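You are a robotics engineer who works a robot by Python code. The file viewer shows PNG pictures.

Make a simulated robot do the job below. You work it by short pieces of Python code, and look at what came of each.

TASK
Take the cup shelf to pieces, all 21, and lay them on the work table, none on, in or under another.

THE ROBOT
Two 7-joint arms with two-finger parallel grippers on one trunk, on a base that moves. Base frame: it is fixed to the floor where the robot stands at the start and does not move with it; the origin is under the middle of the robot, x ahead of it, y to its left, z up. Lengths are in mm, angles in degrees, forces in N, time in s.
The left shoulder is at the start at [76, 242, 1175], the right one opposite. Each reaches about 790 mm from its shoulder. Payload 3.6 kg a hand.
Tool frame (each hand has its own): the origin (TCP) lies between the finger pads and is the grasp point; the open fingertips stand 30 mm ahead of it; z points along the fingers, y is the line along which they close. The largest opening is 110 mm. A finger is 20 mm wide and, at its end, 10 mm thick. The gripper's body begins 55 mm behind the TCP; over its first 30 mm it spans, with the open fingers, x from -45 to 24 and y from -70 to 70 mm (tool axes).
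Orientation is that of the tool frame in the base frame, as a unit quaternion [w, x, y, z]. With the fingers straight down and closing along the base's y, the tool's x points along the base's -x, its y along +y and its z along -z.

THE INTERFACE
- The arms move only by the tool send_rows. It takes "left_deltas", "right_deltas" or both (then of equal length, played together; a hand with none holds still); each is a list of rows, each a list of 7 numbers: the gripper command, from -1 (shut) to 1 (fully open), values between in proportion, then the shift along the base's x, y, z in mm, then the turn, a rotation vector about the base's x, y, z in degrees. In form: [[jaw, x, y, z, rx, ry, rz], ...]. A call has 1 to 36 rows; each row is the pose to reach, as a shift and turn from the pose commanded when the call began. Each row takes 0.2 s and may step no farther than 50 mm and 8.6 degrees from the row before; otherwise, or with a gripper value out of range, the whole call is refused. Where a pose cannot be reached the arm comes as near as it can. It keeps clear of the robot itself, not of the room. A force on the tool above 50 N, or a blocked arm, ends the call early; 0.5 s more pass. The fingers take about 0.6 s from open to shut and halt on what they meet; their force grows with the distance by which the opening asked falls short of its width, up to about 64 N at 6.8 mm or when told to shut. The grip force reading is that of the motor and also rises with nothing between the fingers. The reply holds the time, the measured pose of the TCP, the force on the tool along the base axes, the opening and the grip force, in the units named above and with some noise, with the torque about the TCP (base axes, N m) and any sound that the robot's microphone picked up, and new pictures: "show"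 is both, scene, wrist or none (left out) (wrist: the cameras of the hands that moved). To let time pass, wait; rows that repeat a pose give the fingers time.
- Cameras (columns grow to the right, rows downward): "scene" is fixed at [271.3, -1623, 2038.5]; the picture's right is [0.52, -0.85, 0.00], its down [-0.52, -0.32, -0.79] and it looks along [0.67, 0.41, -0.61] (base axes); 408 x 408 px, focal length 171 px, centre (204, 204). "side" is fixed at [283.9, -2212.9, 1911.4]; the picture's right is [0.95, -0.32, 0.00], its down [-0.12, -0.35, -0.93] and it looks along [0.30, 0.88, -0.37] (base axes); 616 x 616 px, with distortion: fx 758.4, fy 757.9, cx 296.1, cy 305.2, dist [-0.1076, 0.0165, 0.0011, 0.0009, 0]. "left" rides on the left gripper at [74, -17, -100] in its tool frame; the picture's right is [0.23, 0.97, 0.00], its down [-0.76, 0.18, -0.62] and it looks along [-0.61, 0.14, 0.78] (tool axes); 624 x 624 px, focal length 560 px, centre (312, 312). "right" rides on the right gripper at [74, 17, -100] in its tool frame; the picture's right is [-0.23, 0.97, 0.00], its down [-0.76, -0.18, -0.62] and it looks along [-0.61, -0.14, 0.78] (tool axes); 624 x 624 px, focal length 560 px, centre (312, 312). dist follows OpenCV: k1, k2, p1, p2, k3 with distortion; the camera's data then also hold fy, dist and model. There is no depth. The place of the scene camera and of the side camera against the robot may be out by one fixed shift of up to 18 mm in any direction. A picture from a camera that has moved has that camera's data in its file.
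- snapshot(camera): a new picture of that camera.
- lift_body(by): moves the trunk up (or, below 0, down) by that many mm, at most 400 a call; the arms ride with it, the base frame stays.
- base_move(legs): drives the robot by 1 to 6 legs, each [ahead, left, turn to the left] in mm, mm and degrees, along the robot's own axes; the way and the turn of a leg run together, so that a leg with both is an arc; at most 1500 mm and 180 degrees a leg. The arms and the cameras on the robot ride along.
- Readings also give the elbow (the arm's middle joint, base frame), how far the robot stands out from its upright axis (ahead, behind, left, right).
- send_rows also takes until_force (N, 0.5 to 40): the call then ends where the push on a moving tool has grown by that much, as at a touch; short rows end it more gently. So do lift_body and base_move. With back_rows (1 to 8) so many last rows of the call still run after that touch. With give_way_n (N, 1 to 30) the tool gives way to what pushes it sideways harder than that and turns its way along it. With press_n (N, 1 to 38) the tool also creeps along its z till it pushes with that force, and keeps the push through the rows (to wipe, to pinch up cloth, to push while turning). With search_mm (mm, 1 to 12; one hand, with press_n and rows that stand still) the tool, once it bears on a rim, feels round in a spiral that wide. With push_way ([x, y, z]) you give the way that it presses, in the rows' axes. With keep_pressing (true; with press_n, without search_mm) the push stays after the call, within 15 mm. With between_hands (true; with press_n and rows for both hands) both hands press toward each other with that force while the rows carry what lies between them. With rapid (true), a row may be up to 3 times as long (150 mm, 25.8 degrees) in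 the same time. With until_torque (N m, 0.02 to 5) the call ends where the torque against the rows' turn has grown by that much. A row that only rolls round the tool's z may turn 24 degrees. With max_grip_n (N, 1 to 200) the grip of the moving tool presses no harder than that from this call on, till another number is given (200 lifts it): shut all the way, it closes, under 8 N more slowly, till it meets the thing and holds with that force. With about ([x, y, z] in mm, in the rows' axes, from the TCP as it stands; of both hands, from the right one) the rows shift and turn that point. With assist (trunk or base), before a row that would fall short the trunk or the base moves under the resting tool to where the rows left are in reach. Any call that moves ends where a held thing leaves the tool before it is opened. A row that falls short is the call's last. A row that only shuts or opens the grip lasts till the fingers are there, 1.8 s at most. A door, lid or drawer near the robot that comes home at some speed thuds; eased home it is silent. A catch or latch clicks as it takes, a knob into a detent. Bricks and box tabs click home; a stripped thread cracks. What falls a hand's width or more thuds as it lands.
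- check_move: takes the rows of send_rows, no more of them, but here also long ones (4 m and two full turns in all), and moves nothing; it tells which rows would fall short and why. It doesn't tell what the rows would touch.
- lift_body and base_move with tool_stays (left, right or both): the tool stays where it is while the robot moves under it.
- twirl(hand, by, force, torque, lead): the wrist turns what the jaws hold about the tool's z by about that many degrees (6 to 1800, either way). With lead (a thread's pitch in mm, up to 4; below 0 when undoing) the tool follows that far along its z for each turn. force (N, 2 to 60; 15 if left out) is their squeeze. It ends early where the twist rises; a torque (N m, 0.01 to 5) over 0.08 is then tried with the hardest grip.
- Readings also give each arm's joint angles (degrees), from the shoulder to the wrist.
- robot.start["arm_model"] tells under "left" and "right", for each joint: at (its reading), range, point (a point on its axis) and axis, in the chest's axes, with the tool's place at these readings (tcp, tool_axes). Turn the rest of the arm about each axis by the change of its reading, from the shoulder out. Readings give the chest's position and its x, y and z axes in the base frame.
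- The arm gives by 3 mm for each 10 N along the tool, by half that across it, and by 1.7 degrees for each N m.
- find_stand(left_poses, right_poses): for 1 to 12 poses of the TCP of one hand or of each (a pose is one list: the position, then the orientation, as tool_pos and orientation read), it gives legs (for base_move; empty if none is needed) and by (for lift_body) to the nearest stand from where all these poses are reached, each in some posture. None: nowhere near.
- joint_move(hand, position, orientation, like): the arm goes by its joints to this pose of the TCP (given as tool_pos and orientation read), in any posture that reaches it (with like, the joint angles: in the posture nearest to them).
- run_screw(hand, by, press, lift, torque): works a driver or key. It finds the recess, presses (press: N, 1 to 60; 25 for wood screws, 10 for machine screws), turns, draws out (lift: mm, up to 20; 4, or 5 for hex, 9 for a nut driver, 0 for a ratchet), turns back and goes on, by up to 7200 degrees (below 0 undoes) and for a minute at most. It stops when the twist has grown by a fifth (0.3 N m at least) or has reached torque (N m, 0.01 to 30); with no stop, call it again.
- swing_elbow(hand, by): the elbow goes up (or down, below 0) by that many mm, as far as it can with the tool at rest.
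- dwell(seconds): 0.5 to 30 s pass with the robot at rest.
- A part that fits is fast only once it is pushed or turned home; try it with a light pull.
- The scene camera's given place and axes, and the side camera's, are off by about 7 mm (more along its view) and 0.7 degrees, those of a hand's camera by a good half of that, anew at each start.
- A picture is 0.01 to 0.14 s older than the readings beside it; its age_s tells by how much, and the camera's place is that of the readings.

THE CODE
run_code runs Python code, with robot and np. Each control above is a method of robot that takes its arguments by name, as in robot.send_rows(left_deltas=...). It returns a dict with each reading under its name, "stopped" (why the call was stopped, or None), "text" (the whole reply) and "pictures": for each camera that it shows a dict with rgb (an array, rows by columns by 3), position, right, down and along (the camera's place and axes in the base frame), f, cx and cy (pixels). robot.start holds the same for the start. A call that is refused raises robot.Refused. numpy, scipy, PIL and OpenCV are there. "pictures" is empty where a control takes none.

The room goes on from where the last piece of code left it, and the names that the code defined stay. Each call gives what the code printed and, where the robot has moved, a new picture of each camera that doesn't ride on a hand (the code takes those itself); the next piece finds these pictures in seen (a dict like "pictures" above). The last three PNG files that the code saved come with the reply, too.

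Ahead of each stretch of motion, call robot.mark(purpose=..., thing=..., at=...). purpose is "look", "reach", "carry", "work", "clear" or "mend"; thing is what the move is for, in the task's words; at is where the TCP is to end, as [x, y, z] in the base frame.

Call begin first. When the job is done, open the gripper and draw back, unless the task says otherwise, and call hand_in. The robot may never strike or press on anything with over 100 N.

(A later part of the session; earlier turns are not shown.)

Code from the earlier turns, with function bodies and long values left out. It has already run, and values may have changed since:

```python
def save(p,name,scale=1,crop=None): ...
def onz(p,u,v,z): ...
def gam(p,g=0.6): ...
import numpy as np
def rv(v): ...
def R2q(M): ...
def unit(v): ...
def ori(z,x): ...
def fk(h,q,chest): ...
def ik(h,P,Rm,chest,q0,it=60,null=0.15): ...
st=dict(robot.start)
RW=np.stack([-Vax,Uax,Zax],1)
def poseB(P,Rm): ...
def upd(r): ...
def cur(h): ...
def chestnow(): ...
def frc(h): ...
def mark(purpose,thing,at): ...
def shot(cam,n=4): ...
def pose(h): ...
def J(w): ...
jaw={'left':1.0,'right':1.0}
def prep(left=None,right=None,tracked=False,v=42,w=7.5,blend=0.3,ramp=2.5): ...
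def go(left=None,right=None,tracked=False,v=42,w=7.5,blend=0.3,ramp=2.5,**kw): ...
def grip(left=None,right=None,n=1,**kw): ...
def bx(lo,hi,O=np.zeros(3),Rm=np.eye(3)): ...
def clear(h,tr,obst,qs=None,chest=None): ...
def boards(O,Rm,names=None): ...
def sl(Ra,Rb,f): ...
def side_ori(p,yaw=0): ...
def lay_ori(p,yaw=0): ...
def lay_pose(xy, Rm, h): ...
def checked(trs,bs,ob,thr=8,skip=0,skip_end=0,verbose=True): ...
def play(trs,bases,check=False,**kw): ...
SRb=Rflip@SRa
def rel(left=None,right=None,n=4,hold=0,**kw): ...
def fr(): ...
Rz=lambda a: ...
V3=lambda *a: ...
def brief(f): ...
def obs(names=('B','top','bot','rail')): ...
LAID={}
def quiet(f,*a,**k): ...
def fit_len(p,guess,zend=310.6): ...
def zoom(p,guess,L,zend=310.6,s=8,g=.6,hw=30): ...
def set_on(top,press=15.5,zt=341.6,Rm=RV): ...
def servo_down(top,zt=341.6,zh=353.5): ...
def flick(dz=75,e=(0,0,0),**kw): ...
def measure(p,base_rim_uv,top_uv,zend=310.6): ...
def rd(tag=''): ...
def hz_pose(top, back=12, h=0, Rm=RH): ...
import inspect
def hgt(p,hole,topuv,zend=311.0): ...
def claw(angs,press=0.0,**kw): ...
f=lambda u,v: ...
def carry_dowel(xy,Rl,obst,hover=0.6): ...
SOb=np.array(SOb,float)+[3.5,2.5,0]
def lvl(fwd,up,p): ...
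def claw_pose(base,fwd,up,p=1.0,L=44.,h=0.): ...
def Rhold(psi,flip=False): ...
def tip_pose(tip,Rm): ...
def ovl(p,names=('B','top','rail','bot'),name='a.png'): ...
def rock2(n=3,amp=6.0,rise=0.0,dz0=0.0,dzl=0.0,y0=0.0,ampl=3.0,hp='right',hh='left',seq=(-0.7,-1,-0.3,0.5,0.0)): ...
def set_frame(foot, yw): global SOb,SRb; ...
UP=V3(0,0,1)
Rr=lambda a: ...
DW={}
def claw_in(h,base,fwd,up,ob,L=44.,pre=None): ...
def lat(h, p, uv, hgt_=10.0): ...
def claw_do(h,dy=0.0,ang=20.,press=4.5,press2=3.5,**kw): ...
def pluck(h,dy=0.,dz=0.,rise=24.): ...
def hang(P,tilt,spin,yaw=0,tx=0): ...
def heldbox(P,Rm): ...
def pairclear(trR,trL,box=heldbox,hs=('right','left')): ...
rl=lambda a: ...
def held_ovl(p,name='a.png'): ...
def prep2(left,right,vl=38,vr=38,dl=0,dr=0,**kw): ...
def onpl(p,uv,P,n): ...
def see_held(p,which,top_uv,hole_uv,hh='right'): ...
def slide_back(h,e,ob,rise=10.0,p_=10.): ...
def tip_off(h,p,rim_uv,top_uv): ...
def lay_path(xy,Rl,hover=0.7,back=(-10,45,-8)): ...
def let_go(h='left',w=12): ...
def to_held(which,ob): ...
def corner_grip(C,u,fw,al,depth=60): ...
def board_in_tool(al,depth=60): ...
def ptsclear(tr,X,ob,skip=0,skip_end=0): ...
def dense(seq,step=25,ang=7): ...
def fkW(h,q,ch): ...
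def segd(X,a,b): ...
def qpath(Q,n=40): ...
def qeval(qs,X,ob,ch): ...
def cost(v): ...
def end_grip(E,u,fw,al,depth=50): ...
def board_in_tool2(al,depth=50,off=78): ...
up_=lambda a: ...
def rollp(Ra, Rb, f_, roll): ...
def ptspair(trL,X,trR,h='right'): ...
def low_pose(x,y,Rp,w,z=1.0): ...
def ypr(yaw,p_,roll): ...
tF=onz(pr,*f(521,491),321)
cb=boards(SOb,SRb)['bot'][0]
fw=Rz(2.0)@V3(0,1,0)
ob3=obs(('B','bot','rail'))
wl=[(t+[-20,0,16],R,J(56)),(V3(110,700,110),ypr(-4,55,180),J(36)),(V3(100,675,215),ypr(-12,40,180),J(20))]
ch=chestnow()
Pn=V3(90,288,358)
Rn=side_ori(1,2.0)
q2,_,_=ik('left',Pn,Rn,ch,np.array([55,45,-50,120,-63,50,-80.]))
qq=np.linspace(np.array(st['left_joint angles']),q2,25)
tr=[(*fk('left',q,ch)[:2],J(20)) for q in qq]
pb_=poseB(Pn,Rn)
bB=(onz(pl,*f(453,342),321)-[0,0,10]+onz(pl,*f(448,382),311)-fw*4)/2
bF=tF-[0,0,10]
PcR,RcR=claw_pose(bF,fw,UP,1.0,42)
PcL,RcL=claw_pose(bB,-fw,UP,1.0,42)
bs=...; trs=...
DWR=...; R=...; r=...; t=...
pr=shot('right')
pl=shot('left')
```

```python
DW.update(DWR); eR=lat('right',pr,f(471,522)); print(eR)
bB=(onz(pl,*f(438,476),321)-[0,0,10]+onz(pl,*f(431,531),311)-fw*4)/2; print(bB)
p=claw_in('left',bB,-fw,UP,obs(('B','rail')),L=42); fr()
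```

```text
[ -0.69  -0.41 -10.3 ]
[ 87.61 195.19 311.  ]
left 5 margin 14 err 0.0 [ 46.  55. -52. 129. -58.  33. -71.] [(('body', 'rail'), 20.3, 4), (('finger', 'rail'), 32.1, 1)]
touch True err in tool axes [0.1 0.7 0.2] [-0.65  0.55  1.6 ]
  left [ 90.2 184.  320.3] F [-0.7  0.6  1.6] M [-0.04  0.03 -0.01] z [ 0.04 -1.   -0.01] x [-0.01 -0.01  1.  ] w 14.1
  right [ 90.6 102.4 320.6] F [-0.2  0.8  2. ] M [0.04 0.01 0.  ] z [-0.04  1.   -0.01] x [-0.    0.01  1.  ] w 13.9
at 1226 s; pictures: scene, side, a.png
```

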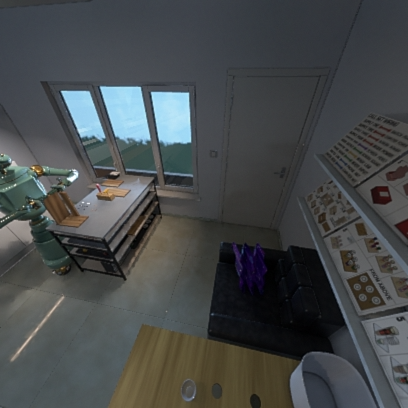

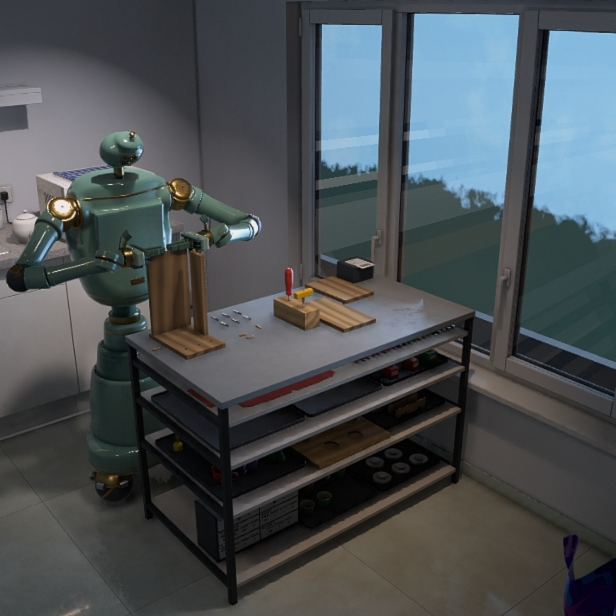

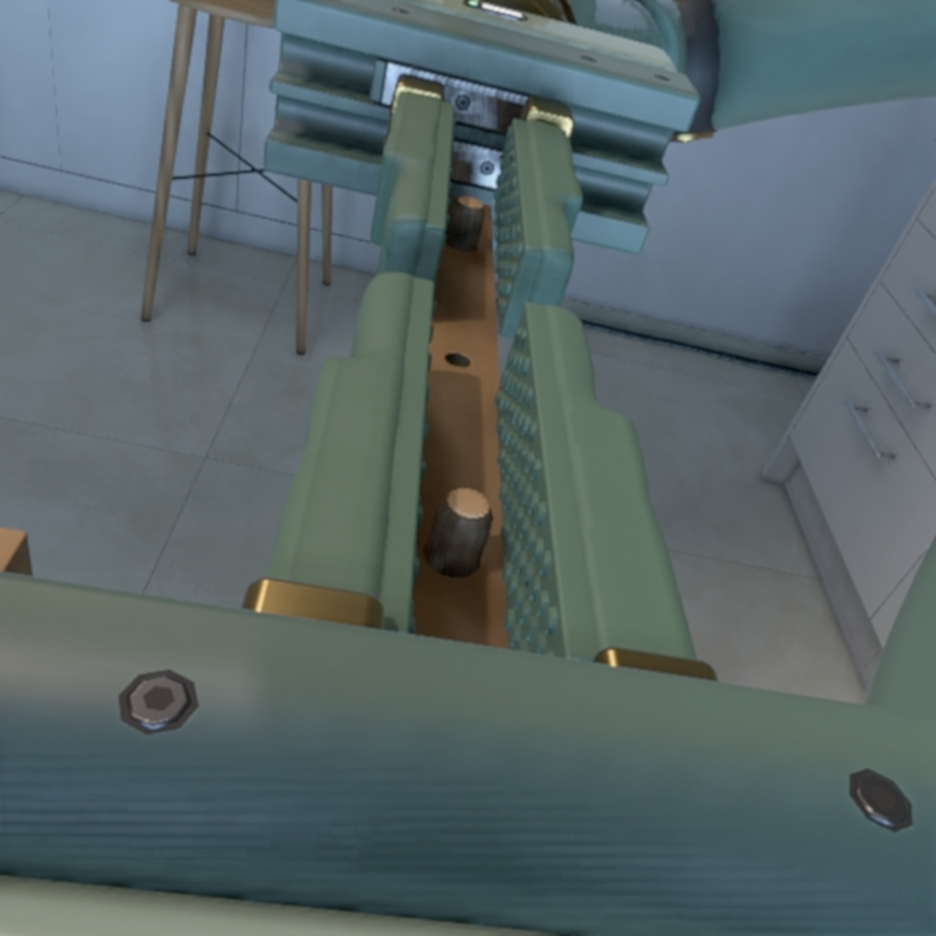

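```python
e=lat('left',p,f(467,503)); print(e)
t,R=pose('right'); mark('work','dowel',t); jaw['right']=-1; quiet(rel,right=R@V3(-8,eR[1],0),n=3); print(st['right_gripper_width'],frc('right'))
p=claw_do('left',dy=float(e[1]),ang=21.5)
save(gam(p,.7),'b.png',1.5)
if st['left_gripper_width']>5: p=slide_back('left',e,obs(('B','rail')),rise=10.5); fr()
```

```text
[ -0.6    0.13 -11.93]
5.9 [ 0.69 -2.8  28.  ]
pinch 6.2 [-0.4 -0.1 15.4]
None ['stops so far: 1, the hardest at 53 N']
  left [ 87.4 180.2 329.5] F [ 0.1  3.9 17.7] M [-1.34  0.04  0.04] z [ 0.04 -0.94 -0.34] x [ 0.   -0.34  0.94] w 5.8
  right [ 89.3 101.4 320.2] F [ 3.6 -2.9 28.2] M [-0.33  0.02  0.06] z [-0.03  1.   -0.01] x [-0.01  0.01  1.  ] w 5.9
err [ 0.  -0.7 -0.1] [ 0.9 -0.4 -0.6]
  left [ 86.7 219.1 329.3] F [ 0.9 -0.4 -0.6] M [-0.03 -0.01  0.01] z [ 0.04 -0.98 -0.18] x [ 0.   -0.18  0.98] w 15.8
  right [ 91.1 102.1 321.4] F [ 2.7 -1.2 26.7] M [ 0.12 -0.03 -0.03] z [-0.03  1.   -0.01] x [-0.01  0.01  1.  ] w 5.9
at 1232 s; pictures: scene, side, b.png, a.png
```

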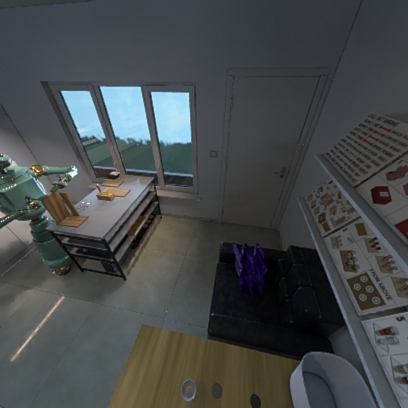

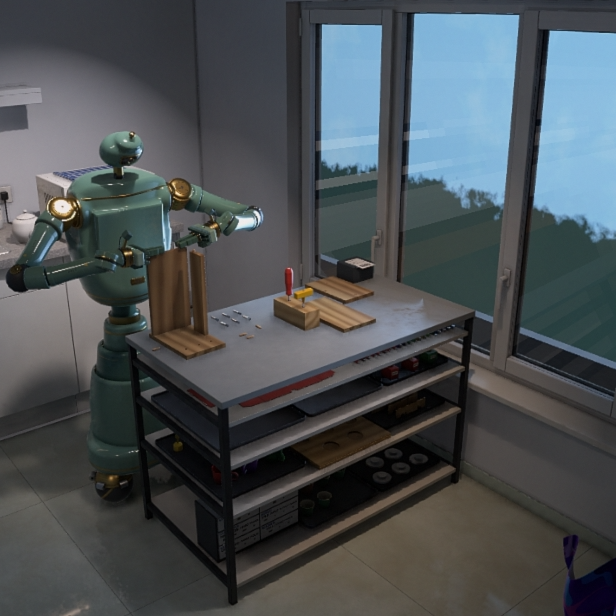

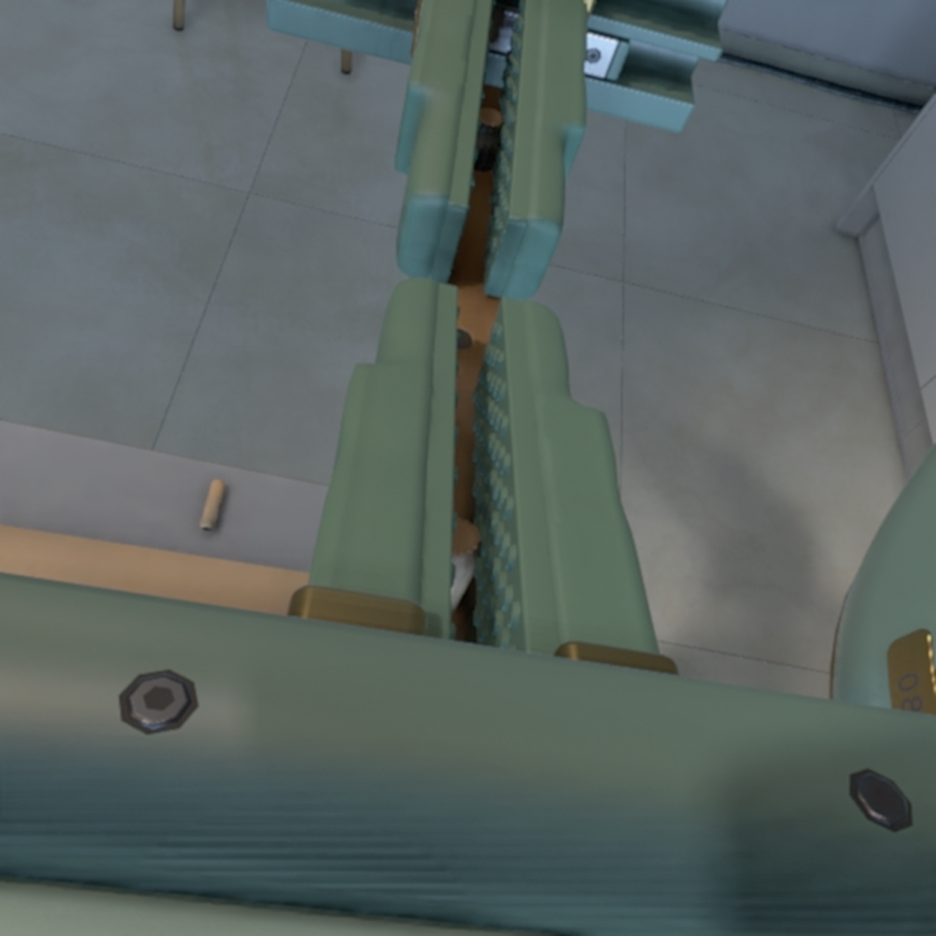

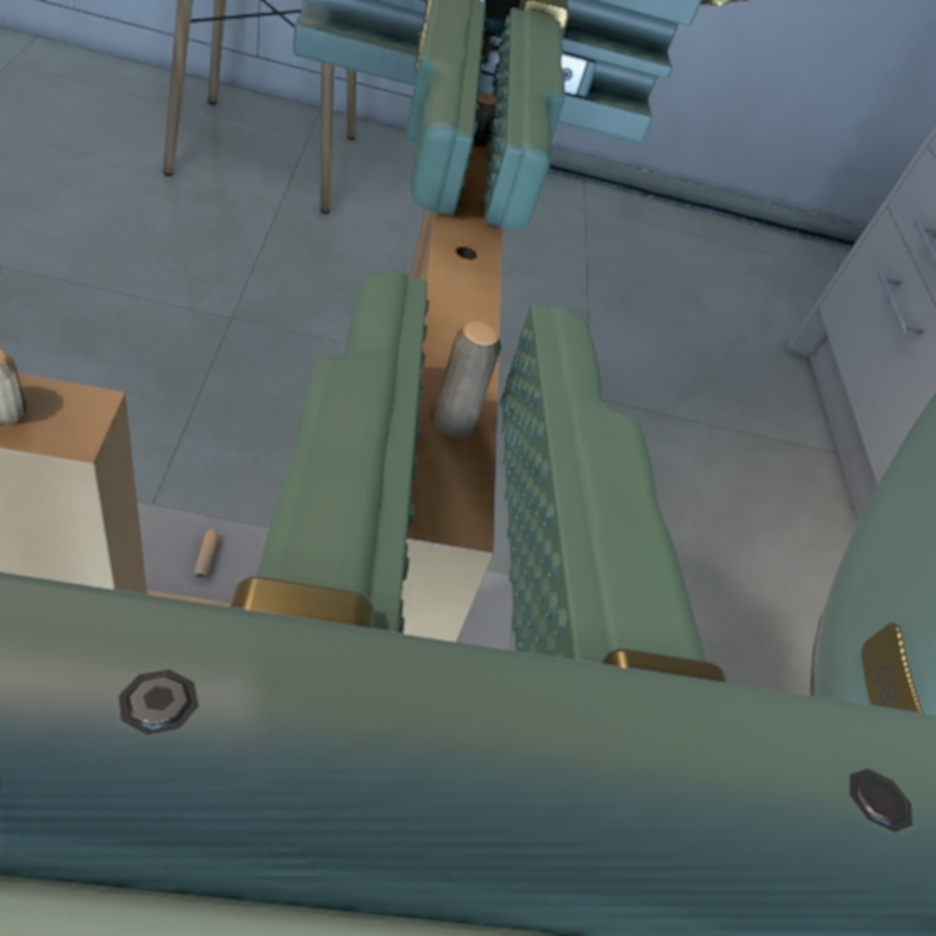

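```python
e2=tip_off('left',p,f(455,436),f(480,331))
ok=pluck('left',dy=float(e2[1]),dz=float(e2[2]-25.5),rise=24)
if ok:
    ob3=obs(('B','bot','rail')); Rl=lay_ori(10); t,Rt=pose('left'); Pl=lay_pose((250,388),Rl,.7); mark('carry','dowel',Pl)
    wl=[(t+[5,50,5],sl(Rt,Rl,.12)),(V3(170,350,290),sl(Rt,Rl,.5)),(Pl+[-10,0,110],sl(Rt,Rl,.92)),(Pl+[0,0,45],Rl),(Pl+[0,0,9],Rl),(Pl,Rl)]
    trs,bs=prep(wl,v=[30,42,42,36,30,6],ramp=2)
    if checked(trs,bs,{k:v for k,v in ob3.items() if k not in('table','dowels')},thr=8): play(trs,bs)
t,R=pose('left'); print(t+R@[10,0,30]); fr(); p=shot('left'); save(gam(p,.7),'a.png',1.5)
```

```text
proud 20.7 5.2 [-1.8  1.1 23.6]
pinch 5.5 [ 1.8 -4.1  0.6]
out None 5.5 [ 0.3 -0.3  0.1]
left 22 margin 11 err 0.0 [  80.   30. -103.   61. -112.   87.    5.] [(('finger', 'bot'), 16.0, 1), (('finger', 'rail'), 44.7, 2), (('finger', 'screws'), 59.5, 20)]
[257.72 388.14  -1.72]
  left [256.6 389.3  28.1] F [0.1 0.4 0.6] M [0.01 0.02 0.  ] z [-0.17 -0.   -0.98] x [ 0.98 -0.   -0.17] w 5.5
  right [ 89.5 101.3 322. ] F [ 1.  -3.9 26. ] M [ 0.1  -0.02  0.  ] z [-0.03  1.   -0.01] x [-0.01  0.01  1.  ] w 5.9
at 1239 s; pictures: scene, side, a.png
```

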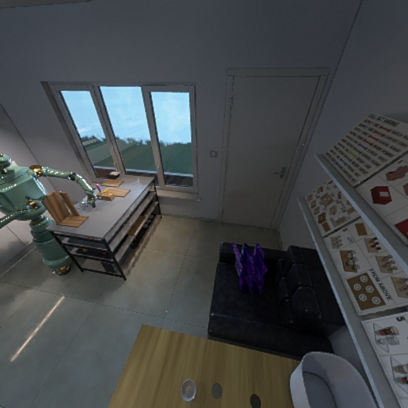

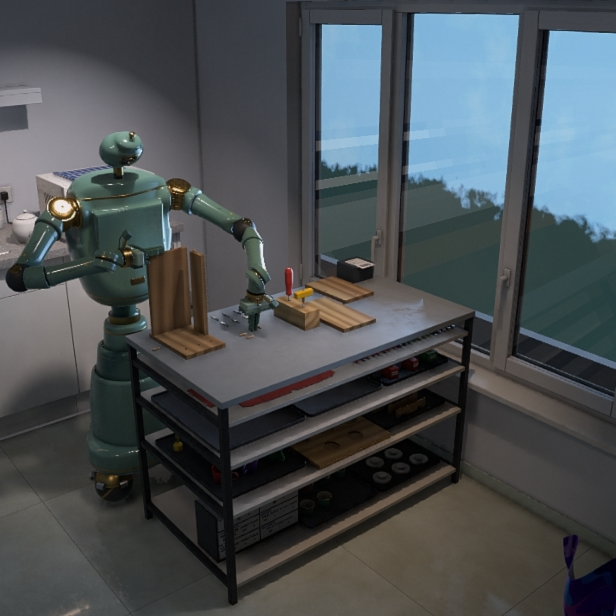

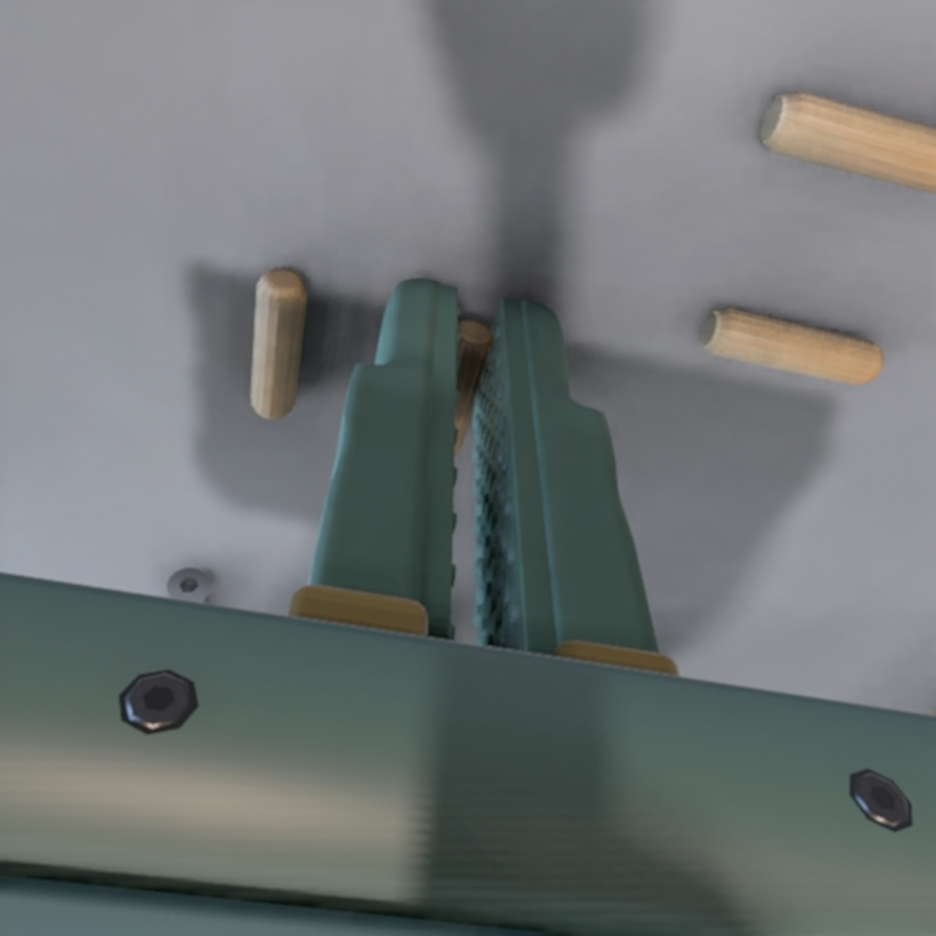

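```python
t,Rt=let_go()
ftN=V3(cb[0],cb[1],12.6)+fw*78; Rm=side_ori(27,2.0); Pp=tip_pose(ftN-fw*46+[1.5,0,0],Rm); mark('reach','side panel',Pp)
wl=[(t+[0,0,9],Rt,J(17)),(t+[-5,-4,55],Rt,J(20)),(V3(160,340,100),sl(Rt,Rm,.6),J(26)),(Pp+fw*66+[0,0,32],Rm,J(26))]
trs,bs=prep(wl,v=[12,35,40,32],ramp=1.5)
if checked(trs,bs,{k:v for k,v in ob3.items() if k not in('table','dowels')},thr=8): play(trs,bs)
pl=shot('left'); ovl(pl,('B','bot','rail')); save(gam(pl,.7),'b.png',1.5); fr()
```

```text
left 19 margin 34 err 0.0 [ 36.  57. -66. 106. -70.  43. -97.] [(('finger', 'bot'), 11.7, 18), (('finger', 'rail'), 32.4, 17), (('finger', 'B'), 37.5, 18), (('body', 'screws'), 41.3, 18)]
  left [ 89.2 265.   67.1] F [ 0.2 -0.5  0.2] M [ 0.04  0.01 -0.03] z [ 0.03 -0.89 -0.45] x [ 0.01 -0.45  0.89] w 25.8
  right [ 89.5 101.5 322.2] F [ 1.4 -2.6 26.2] M [-0.16  0.    0.02] z [-0.03  1.   -0.01] x [-0.01  0.01  1.  ] w 5.9
at 1243 s; pictures: scene, side, a.png, b.png
```

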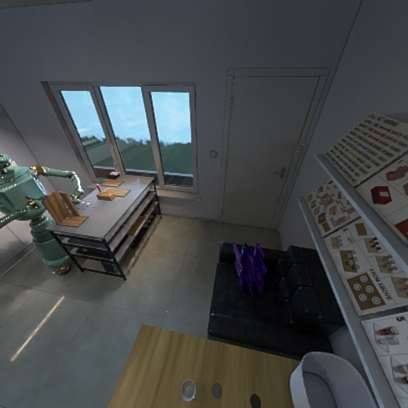

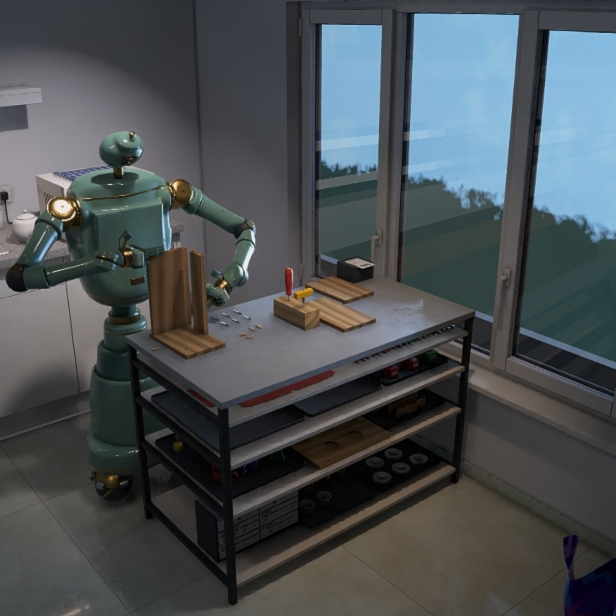

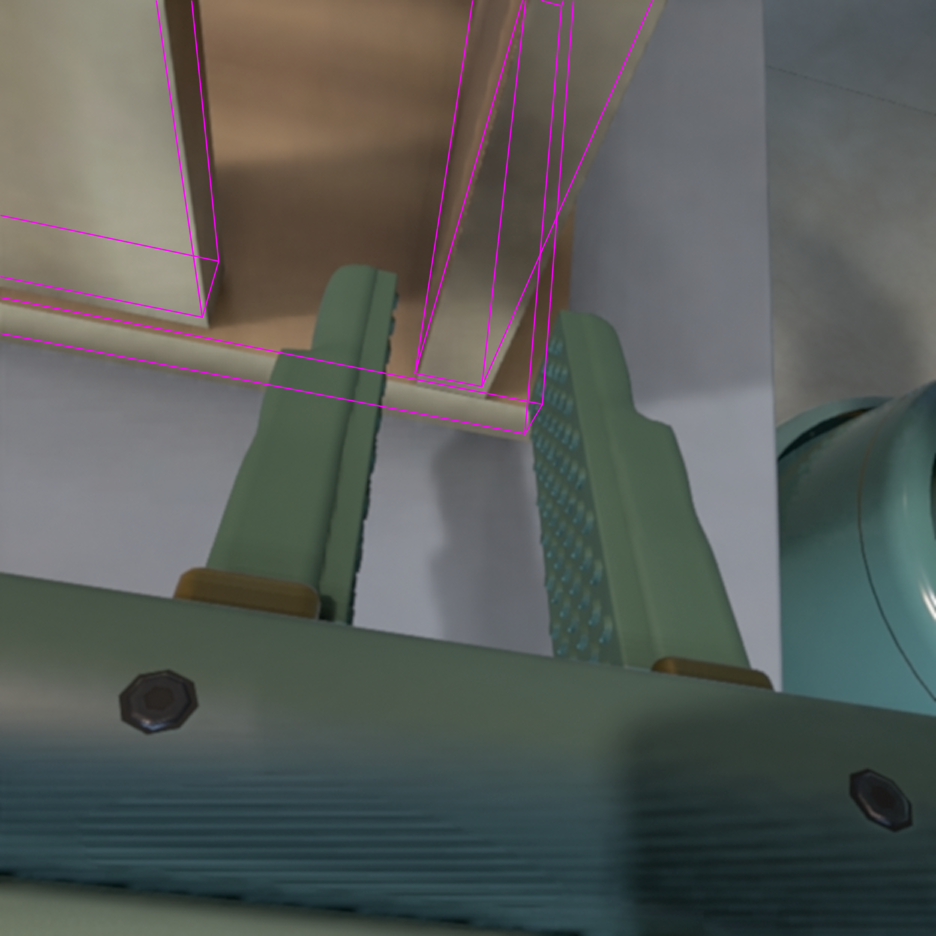

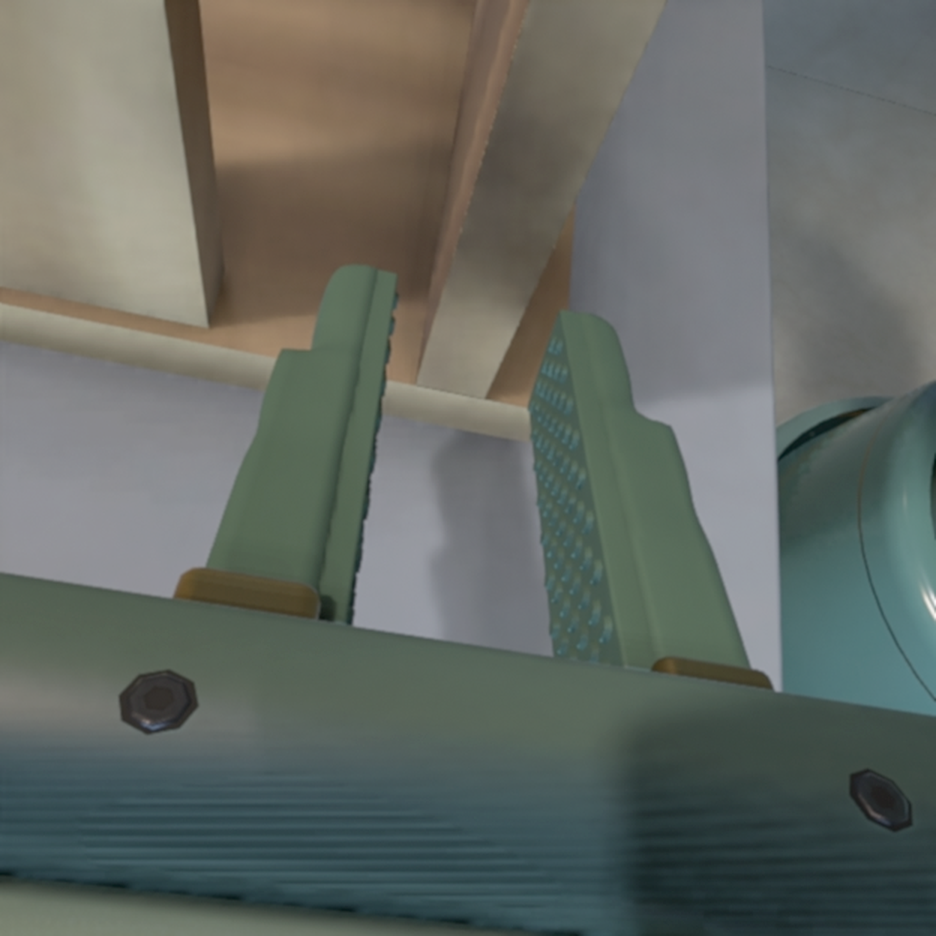

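```python
ftN=(onz(pl,*f(417,384),12.6)+onz(pl,*f(486,398),12.6))/2; print(ftN,onz(pl,*f(571,290),12.6))
Rm=side_ori(26,2.0); Pp=tip_pose(ftN-fw*46,Rm); mark('reach','side panel',Pp)
trs,bs=prep([(Pp+fw*22+[0,0,14],Rm,J(28)),(Pp+[0,0,3],Rm,J(27)),(Pp+[0,0,-2],Rm,J(27)),(Pp+[0,0,-9],Rm,J(27))],v=[24,12,4,4],ramp=1.5,blend=0.15)
if checked(trs,bs,{k:v for k,v in ob3.items() if k not in('B',)},thr=1):
    play(trs,bs); fr()
    DW.update(DWR); h='right'; t,R=pose(h); mark('work','dowel',t+R@V3(10,0,5))
    ang=22; piv=R@V3(-10,0,30); ax=-R[:,1]; d=piv-rv(ax*ang)@piv
    r=upd(robot.send_rows(right_deltas=[[-1]+[float(x) for x in np.r_[RW@d,RW@(ax*ang)]]],rapid=True)); print(r['stopped']); fr()
    pl=shot('left'); save(gam(pl,.7),'b.png',1.5)
    if st['right_gripper_width']>5: p=slide_back('right',eR,obs(('B','rail')),rise=10.5); fr()
```

```text
[ 85.67 224.24  12.6 ] [ 60.74 188.42  12.6 ]
left 9 margin 39 err 0.0 [ 34.  45. -68.  99. -77.  39. -93.] [(('finger', 'table'), 4.3, 8), (('finger', 'bot'), 4.8, 5), (('body', 'table'), 7.4, 8), (('cam', 'bot'), 9.9, 6)]
  left [ 88.8 199.1  35.5] F [ 0.2 -0.2 24.9] M [-0.57  0.09 -0.02] z [ 0.03 -0.91 -0.42] x [ 0.01 -0.42  0.91] w 26.8
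  right [ 89.  101.2 322. ] F [ 2.1 -1.9 24.6] M [ 0.28  0.05 -0.04] z [-0.03  1.   -0.01] x [-0.01  0.01  1.  ] w 5.9
None
  left [ 89.1 198.6  35.5] F [-0.7  0.7 23.4] M [-0.51  0.11  0.03] z [ 0.03 -0.91 -0.42] x [ 0.01 -0.42  0.91] w 26.8
  right [ 89.1 104.9 330.1] F [ 1.4 -2.1 17.5] M [ 1.24  0.15 -0.04] z [-0.03  0.94 -0.35] x [-0.02  0.35  0.94] w 6.0
err [ 1.9 -1.1  0.9] [-0.1  0.   0.1]
  left [ 88.9 198.3  34.2] F [ 0.6  0.2 23.5] M [-0.57  0.09  0.02] z [ 0.03 -0.91 -0.42] x [ 0.01 -0.42  0.91] w 26.8
  right [ 93.7  68.5 328.8] F [-0.1  0.   0.1] M [0.01 0.01 0.02] z [-0.03  0.98 -0.17] x [-0.    0.17  0.98] w 15.9
at 1250 s; pictures: scene, side, b.png, a.png
```

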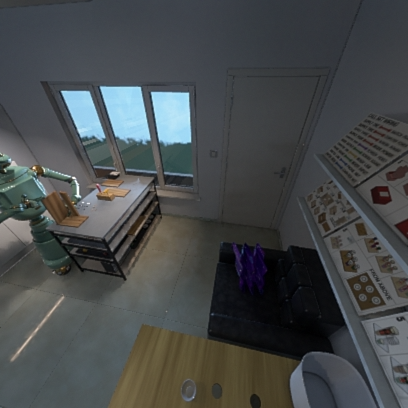

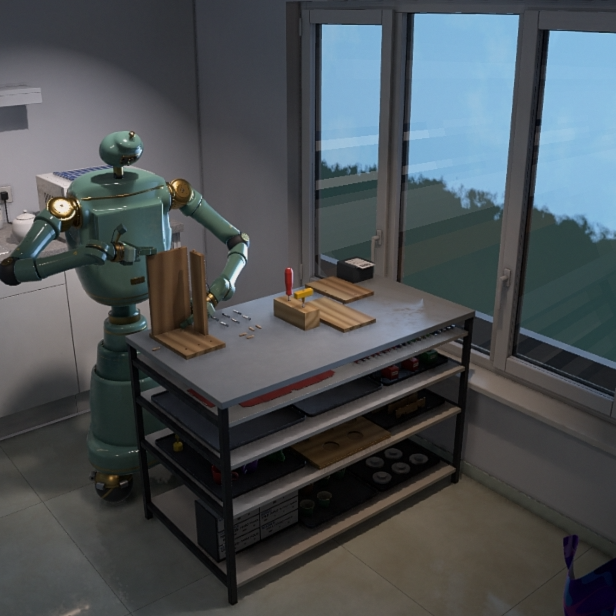

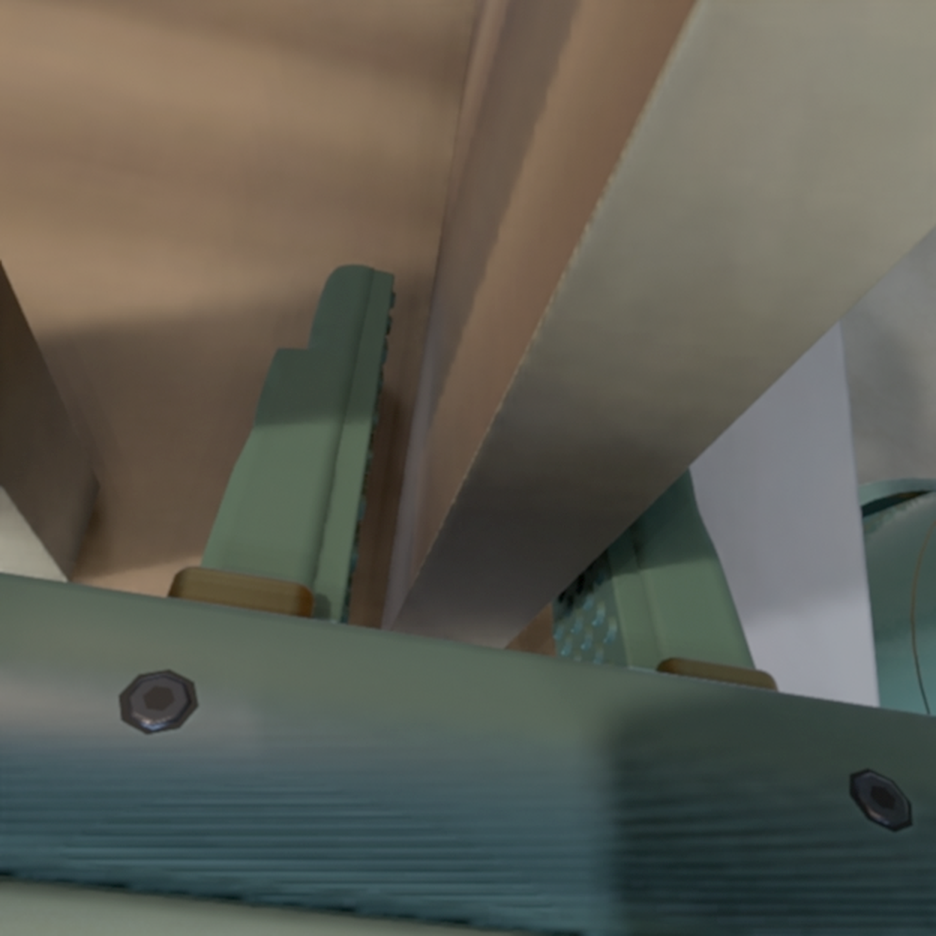

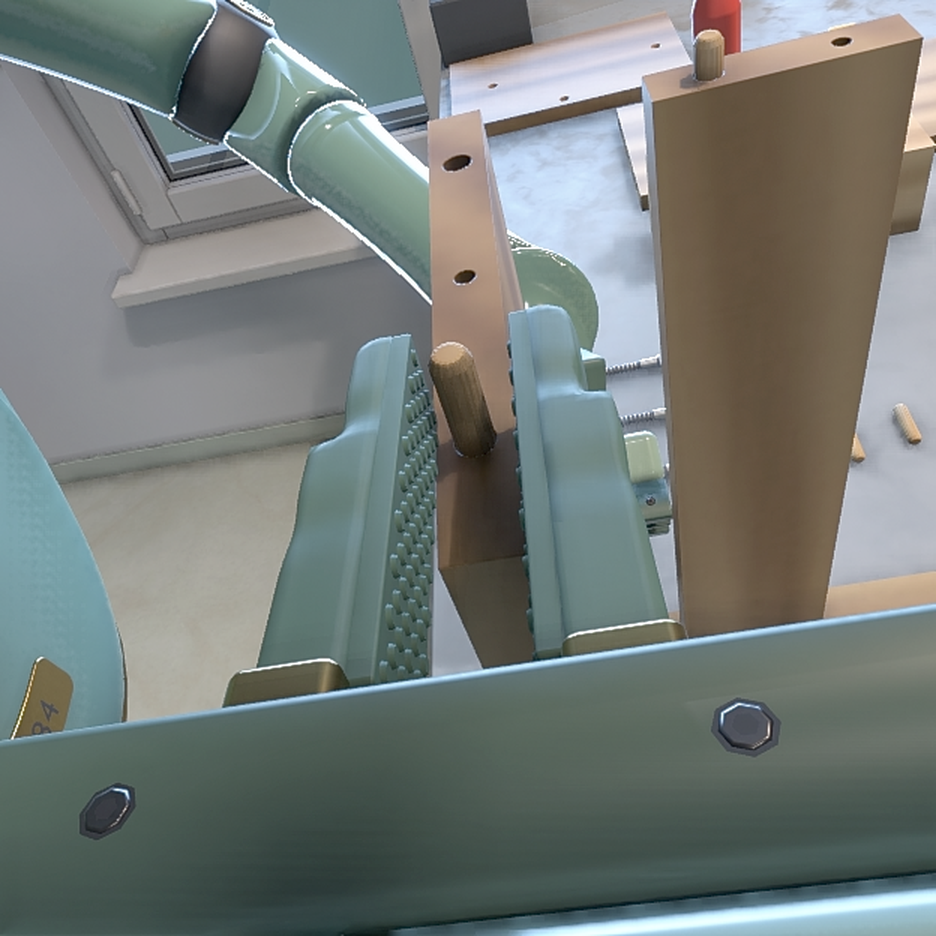

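```python
e2=tip_off('right',p,f(474,458),f(450,353))
ok=pluck('right',dy=float(e2[1]),dz=float(e2[2]-25.5),rise=24)
if ok:
    ob3=obs(('B','bot','rail')); Rl=lay_ori(10,165); t,Rt=pose('right'); Pl=lay_pose((338,48),Rl,.9); mark('carry','dowel',Pl)
    wl=[(t+[25,-20,6],sl(Rt,Rl,.1)),(V3(230,30,290),sl(Rt,Rl,.5)),(Pl+[-15,0,110],sl(Rt,Rl,.92)),(Pl+[0,0,45],Rl),(Pl+[0,0,9],Rl),(Pl,Rl)]
    trs,bs=prep(right=wl,v=[30,42,42,36,30,6],ramp=2)
    if checked(trs,bs,{k:v for k,v in ob3.items() if k not in('table',)},thr=8): play(trs,bs)
t,R=pose('right'); print(t+R@[10,0,30]); fr(); p=shot('right'); save(gam(p,.7),'a.png',1.5)
```

```text
proud 22.5 6.8 [-2.5 -2.9 25.7]
pinch 6.0 [ 1.7  3.5 -0.1]
out None 6.0 [-0.5  0.2 -0.7]
right 21 margin 18 err 0.0 [  81.    0. -110.   38. -112.   70. -141.] [(('finger', 'bot'), 14.9, 2), (('finger', 'B'), 15.2, 20)]
[331.76  51.49  -2.01]
  left [ 89.  198.2  34.2] F [-0.3 -0.4 24.2] M [-0.58  0.1  -0.04] z [ 0.03 -0.91 -0.42] x [ 0.01 -0.42  0.91] w 26.8
  right [334.6  48.9  27.9] F [-0.1  0.9  0. ] M [ 0.01  0.01 -0.01] z [ 0.17 -0.04 -0.99] x [-0.95  0.26 -0.17] w 6.0
at 1256 s; pictures: scene, side, a.png
```

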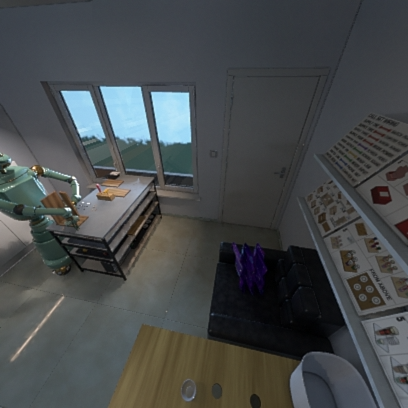

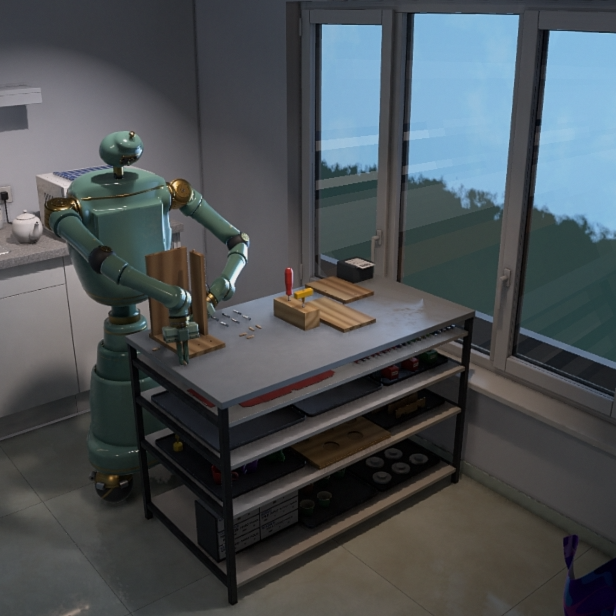

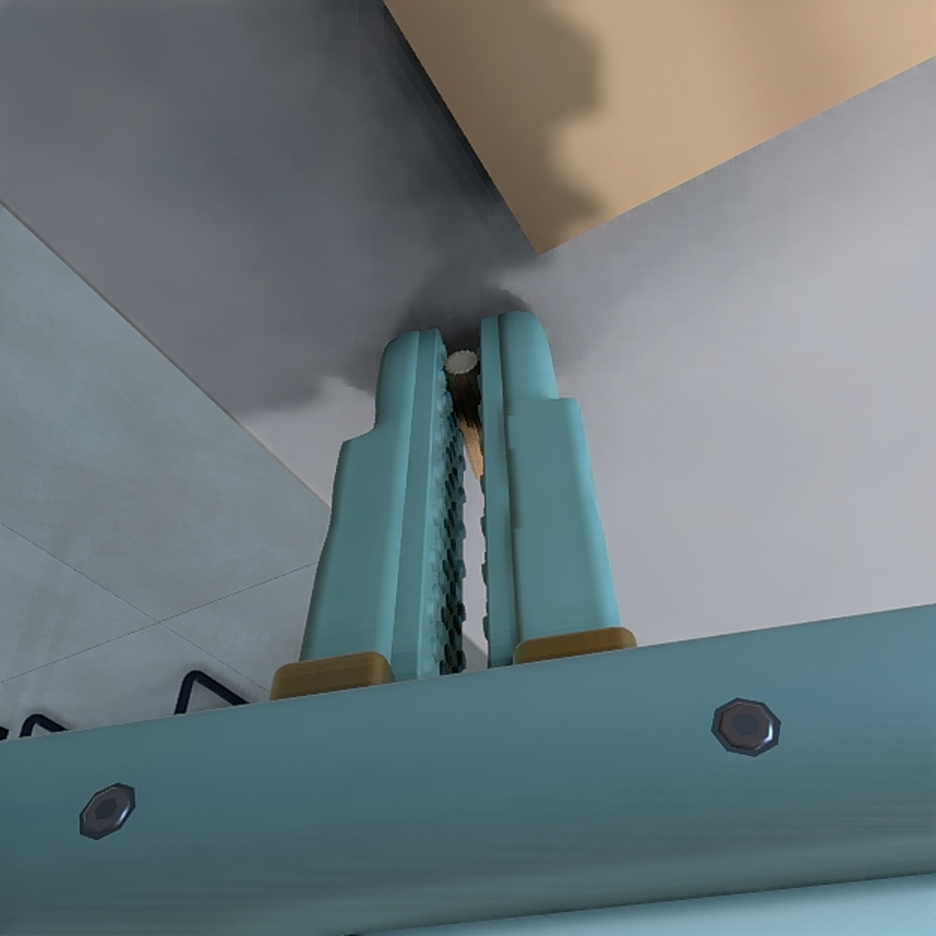

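```python
t,Rt=let_go('right',11.5)
trs,bs=prep(right=[(t+[0,0,9],Rt,J(16)),(t+[-12,0,80],Rt,J(24))],v=[10,35],blend=0.15,ramp=1.5); play(trs,bs)
p=shot('right'); save(gam(p,.7),'b.png',1.5)
LAID['dowelR2']=bx([328,36,-3],[364,56,6]); ob3=obs(('B','bot','rail'))
RDN=ori([0,0,-1],fw); Pg=V3(ftN[0],ftN[1],275)-fw*62+[0.8,0,0]; print(Pg); mark('reach','shelf',Pg)
wl=[(V3(260,55,270),sl(Rt,RDN,.35),J(30)),(V3(170,105,375),sl(Rt,RDN,.8),J(34)),(Pg+[6,-4,98],RDN,J(34)),(Pg+[0,0,82],RDN,J(34))]
trs,bs=prep(right=wl,v=[42,42,36,20],ramp=2)
if checked(trs,bs,ob3,thr=6): play(trs,bs)
pr=shot('right'); ovl(pr,('B','bot','rail')); fr()
```

```text
[ 88.63 162.27 275.  ]
right 14 margin 31 err 0.0 [123.   8. -96. 100. -95. 101. -33.] [(('finger', 'bot'), 10.3, 13), (('finger', 'rail'), 42.0, 13), (('cam', 'rail'), 48.1, 4)]
  left [ 89.  198.3  34.2] F [ 1.3  0.5 22.9] M [-0.53  0.13  0.01] z [ 0.03 -0.91 -0.42] x [ 0.01 -0.42  0.91] w 26.8
  right [ 88.5 161.5 354.8] F [0.3 0.9 0.3] M [-0.01 -0.02  0.03] z [ 0.    0.01 -1.  ] x [-0.04  1.    0.01] w 32.5
at 1262 s; pictures: scene, side, b.png, a.png
```

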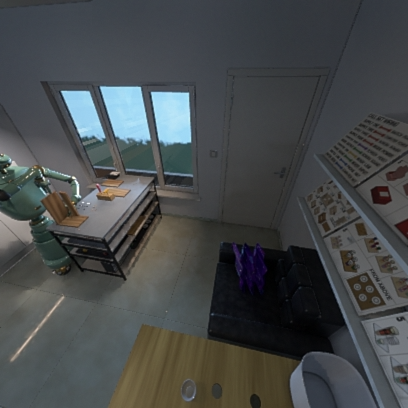

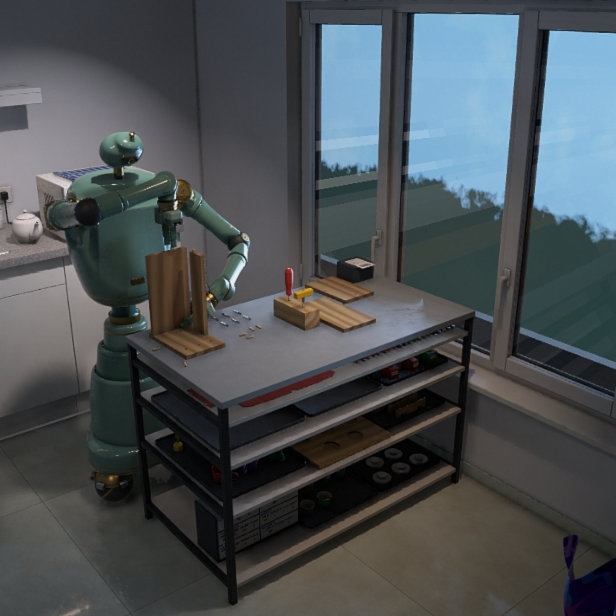

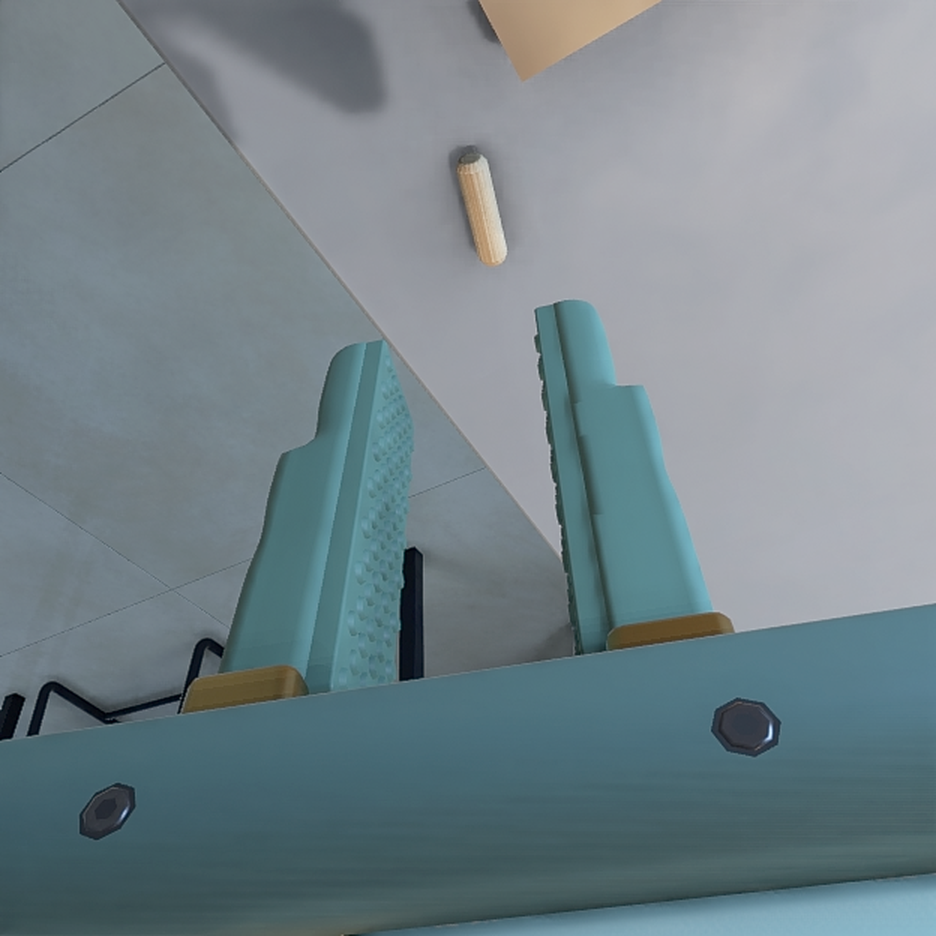

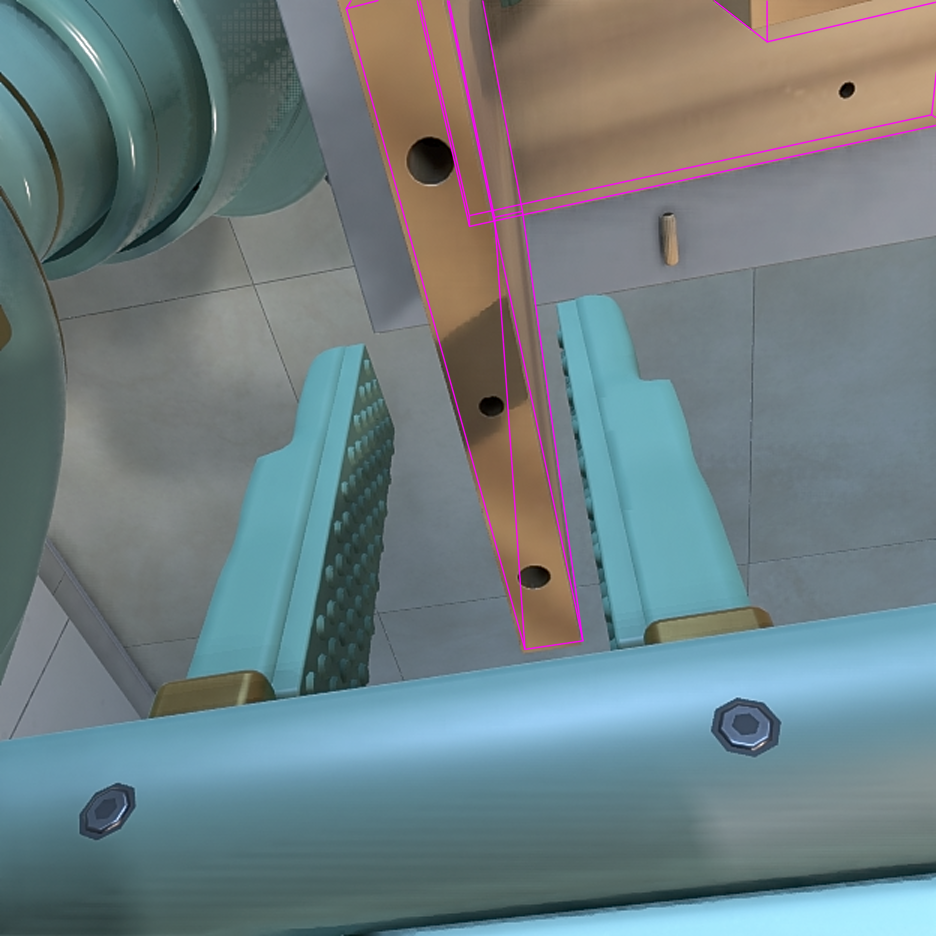

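```python
hA=onz(pr,*f(430,160),311); hB=onz(pr,*f(534,576),311); fw=unit(hA-hB); print(hA,hB,fw)
RDN=ori([0,0,-1],fw); Pg=hA-fw*35+[0,0,-36]; mark('reach','shelf',Pg)
go(right=[(Pg+[0,0,45],RDN,J(31)),(Pg,RDN,J(24))],v=[28,24],ramp=1.5)
grip(right=-1,n=1); fr()
t,R=pose('right'); z0=t[2]; BIN=dict(back=R.T@(hA+[0,0,-298.4]-t),front=R.T@(hB+[0,0,-298.4]-t),fw=R.T@fw,dn=R.T@V3(0,0,-1)); print(BIN)
mark('work','shelf',t+[0,0,25])
r=quiet(rel,left=[0,0,-4.5],right=[0,0,11],n=4); fr()
```

```text
[ 86.69 195.75 311.  ] [ 90.46  91.47 311.  ] [-0.04  1.    0.  ]
  left [ 88.9 198.2  34.2] F [ 0.5  0.8 23.5] M [-0.58  0.07 -0.01] z [ 0.03 -0.91 -0.42] x [ 0.01 -0.42  0.91] w 26.8
  right [ 89.  159.8 274.9] F [ 0.5 -0.1  1. ] M [-0.    0.11 -0.05] z [-0.  0. -1.] x [-0.03  1.    0.  ] w 16.0
{'back': array([ 35.61,  -0.95, 261.35]), 'front': array([-68.73,  -0.65, 261.25]), 'fw': array([ 1., -0.,  0.]), 'dn': array([-0., -0.,  1.])}
  left [ 90.5 197.2  34.3] F [-0.3  0.4 35. ] M [-0.82  0.11  0.02] z [ 0.03 -0.91 -0.41] x [ 0.01 -0.41  0.91] w 26.8
  right [ 88.1 159.4 272.9] F [ -0.9  -0.1 -33.5] M [ 0.27  0.05 -0.11] z [-0.  0. -1.] x [-0.03  1.    0.  ] w 16.0
at 1265 s; pictures: scene, side
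```

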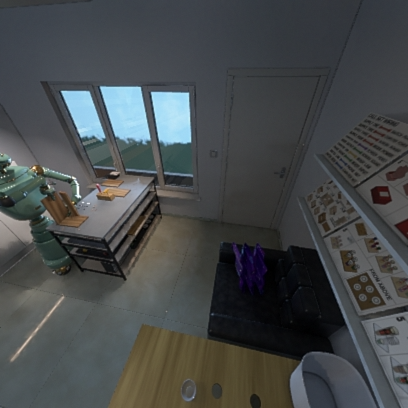

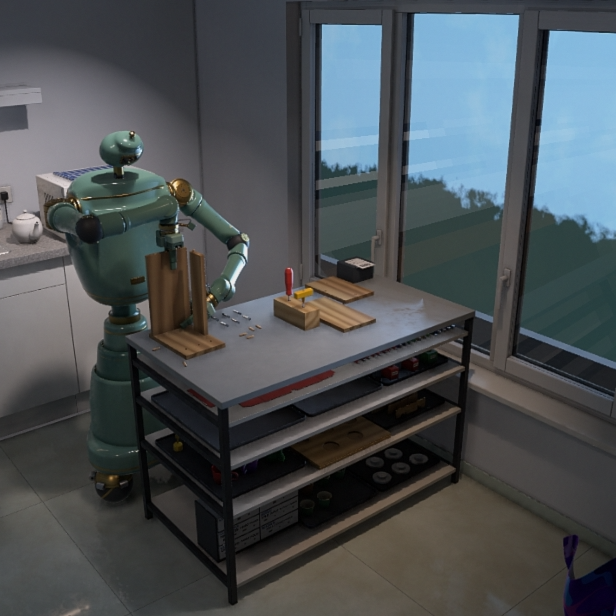

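```python
for k in range(3):
    r=rock2(n=3,amp=8.5,dz0=0.8 if k==0 else 0.0,rise=0.5,dzl=-1.5 if k==0 else 0.0,ampl=0,seq=(-0.7,-1,0.15,0.5,0.0)); fr()
    if r['stopped'] or frc('right')[2]>-28 or frc('left')[2]>44 or frc('right')[2]<-42: break
pl=shot('left'); save(gam(pl,.7),'a.png',1.5); print(pose('right')[0][2]-z0)
```

```text
[]
  left [ 89.9 196.9  34.1] F [-0.4  0.3 38.4] M [-0.88  0.08  0.03] z [ 0.03 -0.91 -0.4 ] x [ 0.01 -0.4   0.92] w 26.8
  right [ 88.  161.9 288.5] F [-0.4 -0.1 -4. ] M [0.07 0.03 0.01] z [ 0.01  0.01 -1.  ] x [-0.04  1.    0.01] w 16.0
13.572102565867056
at 1268 s; pictures: scene, side, a.png
```

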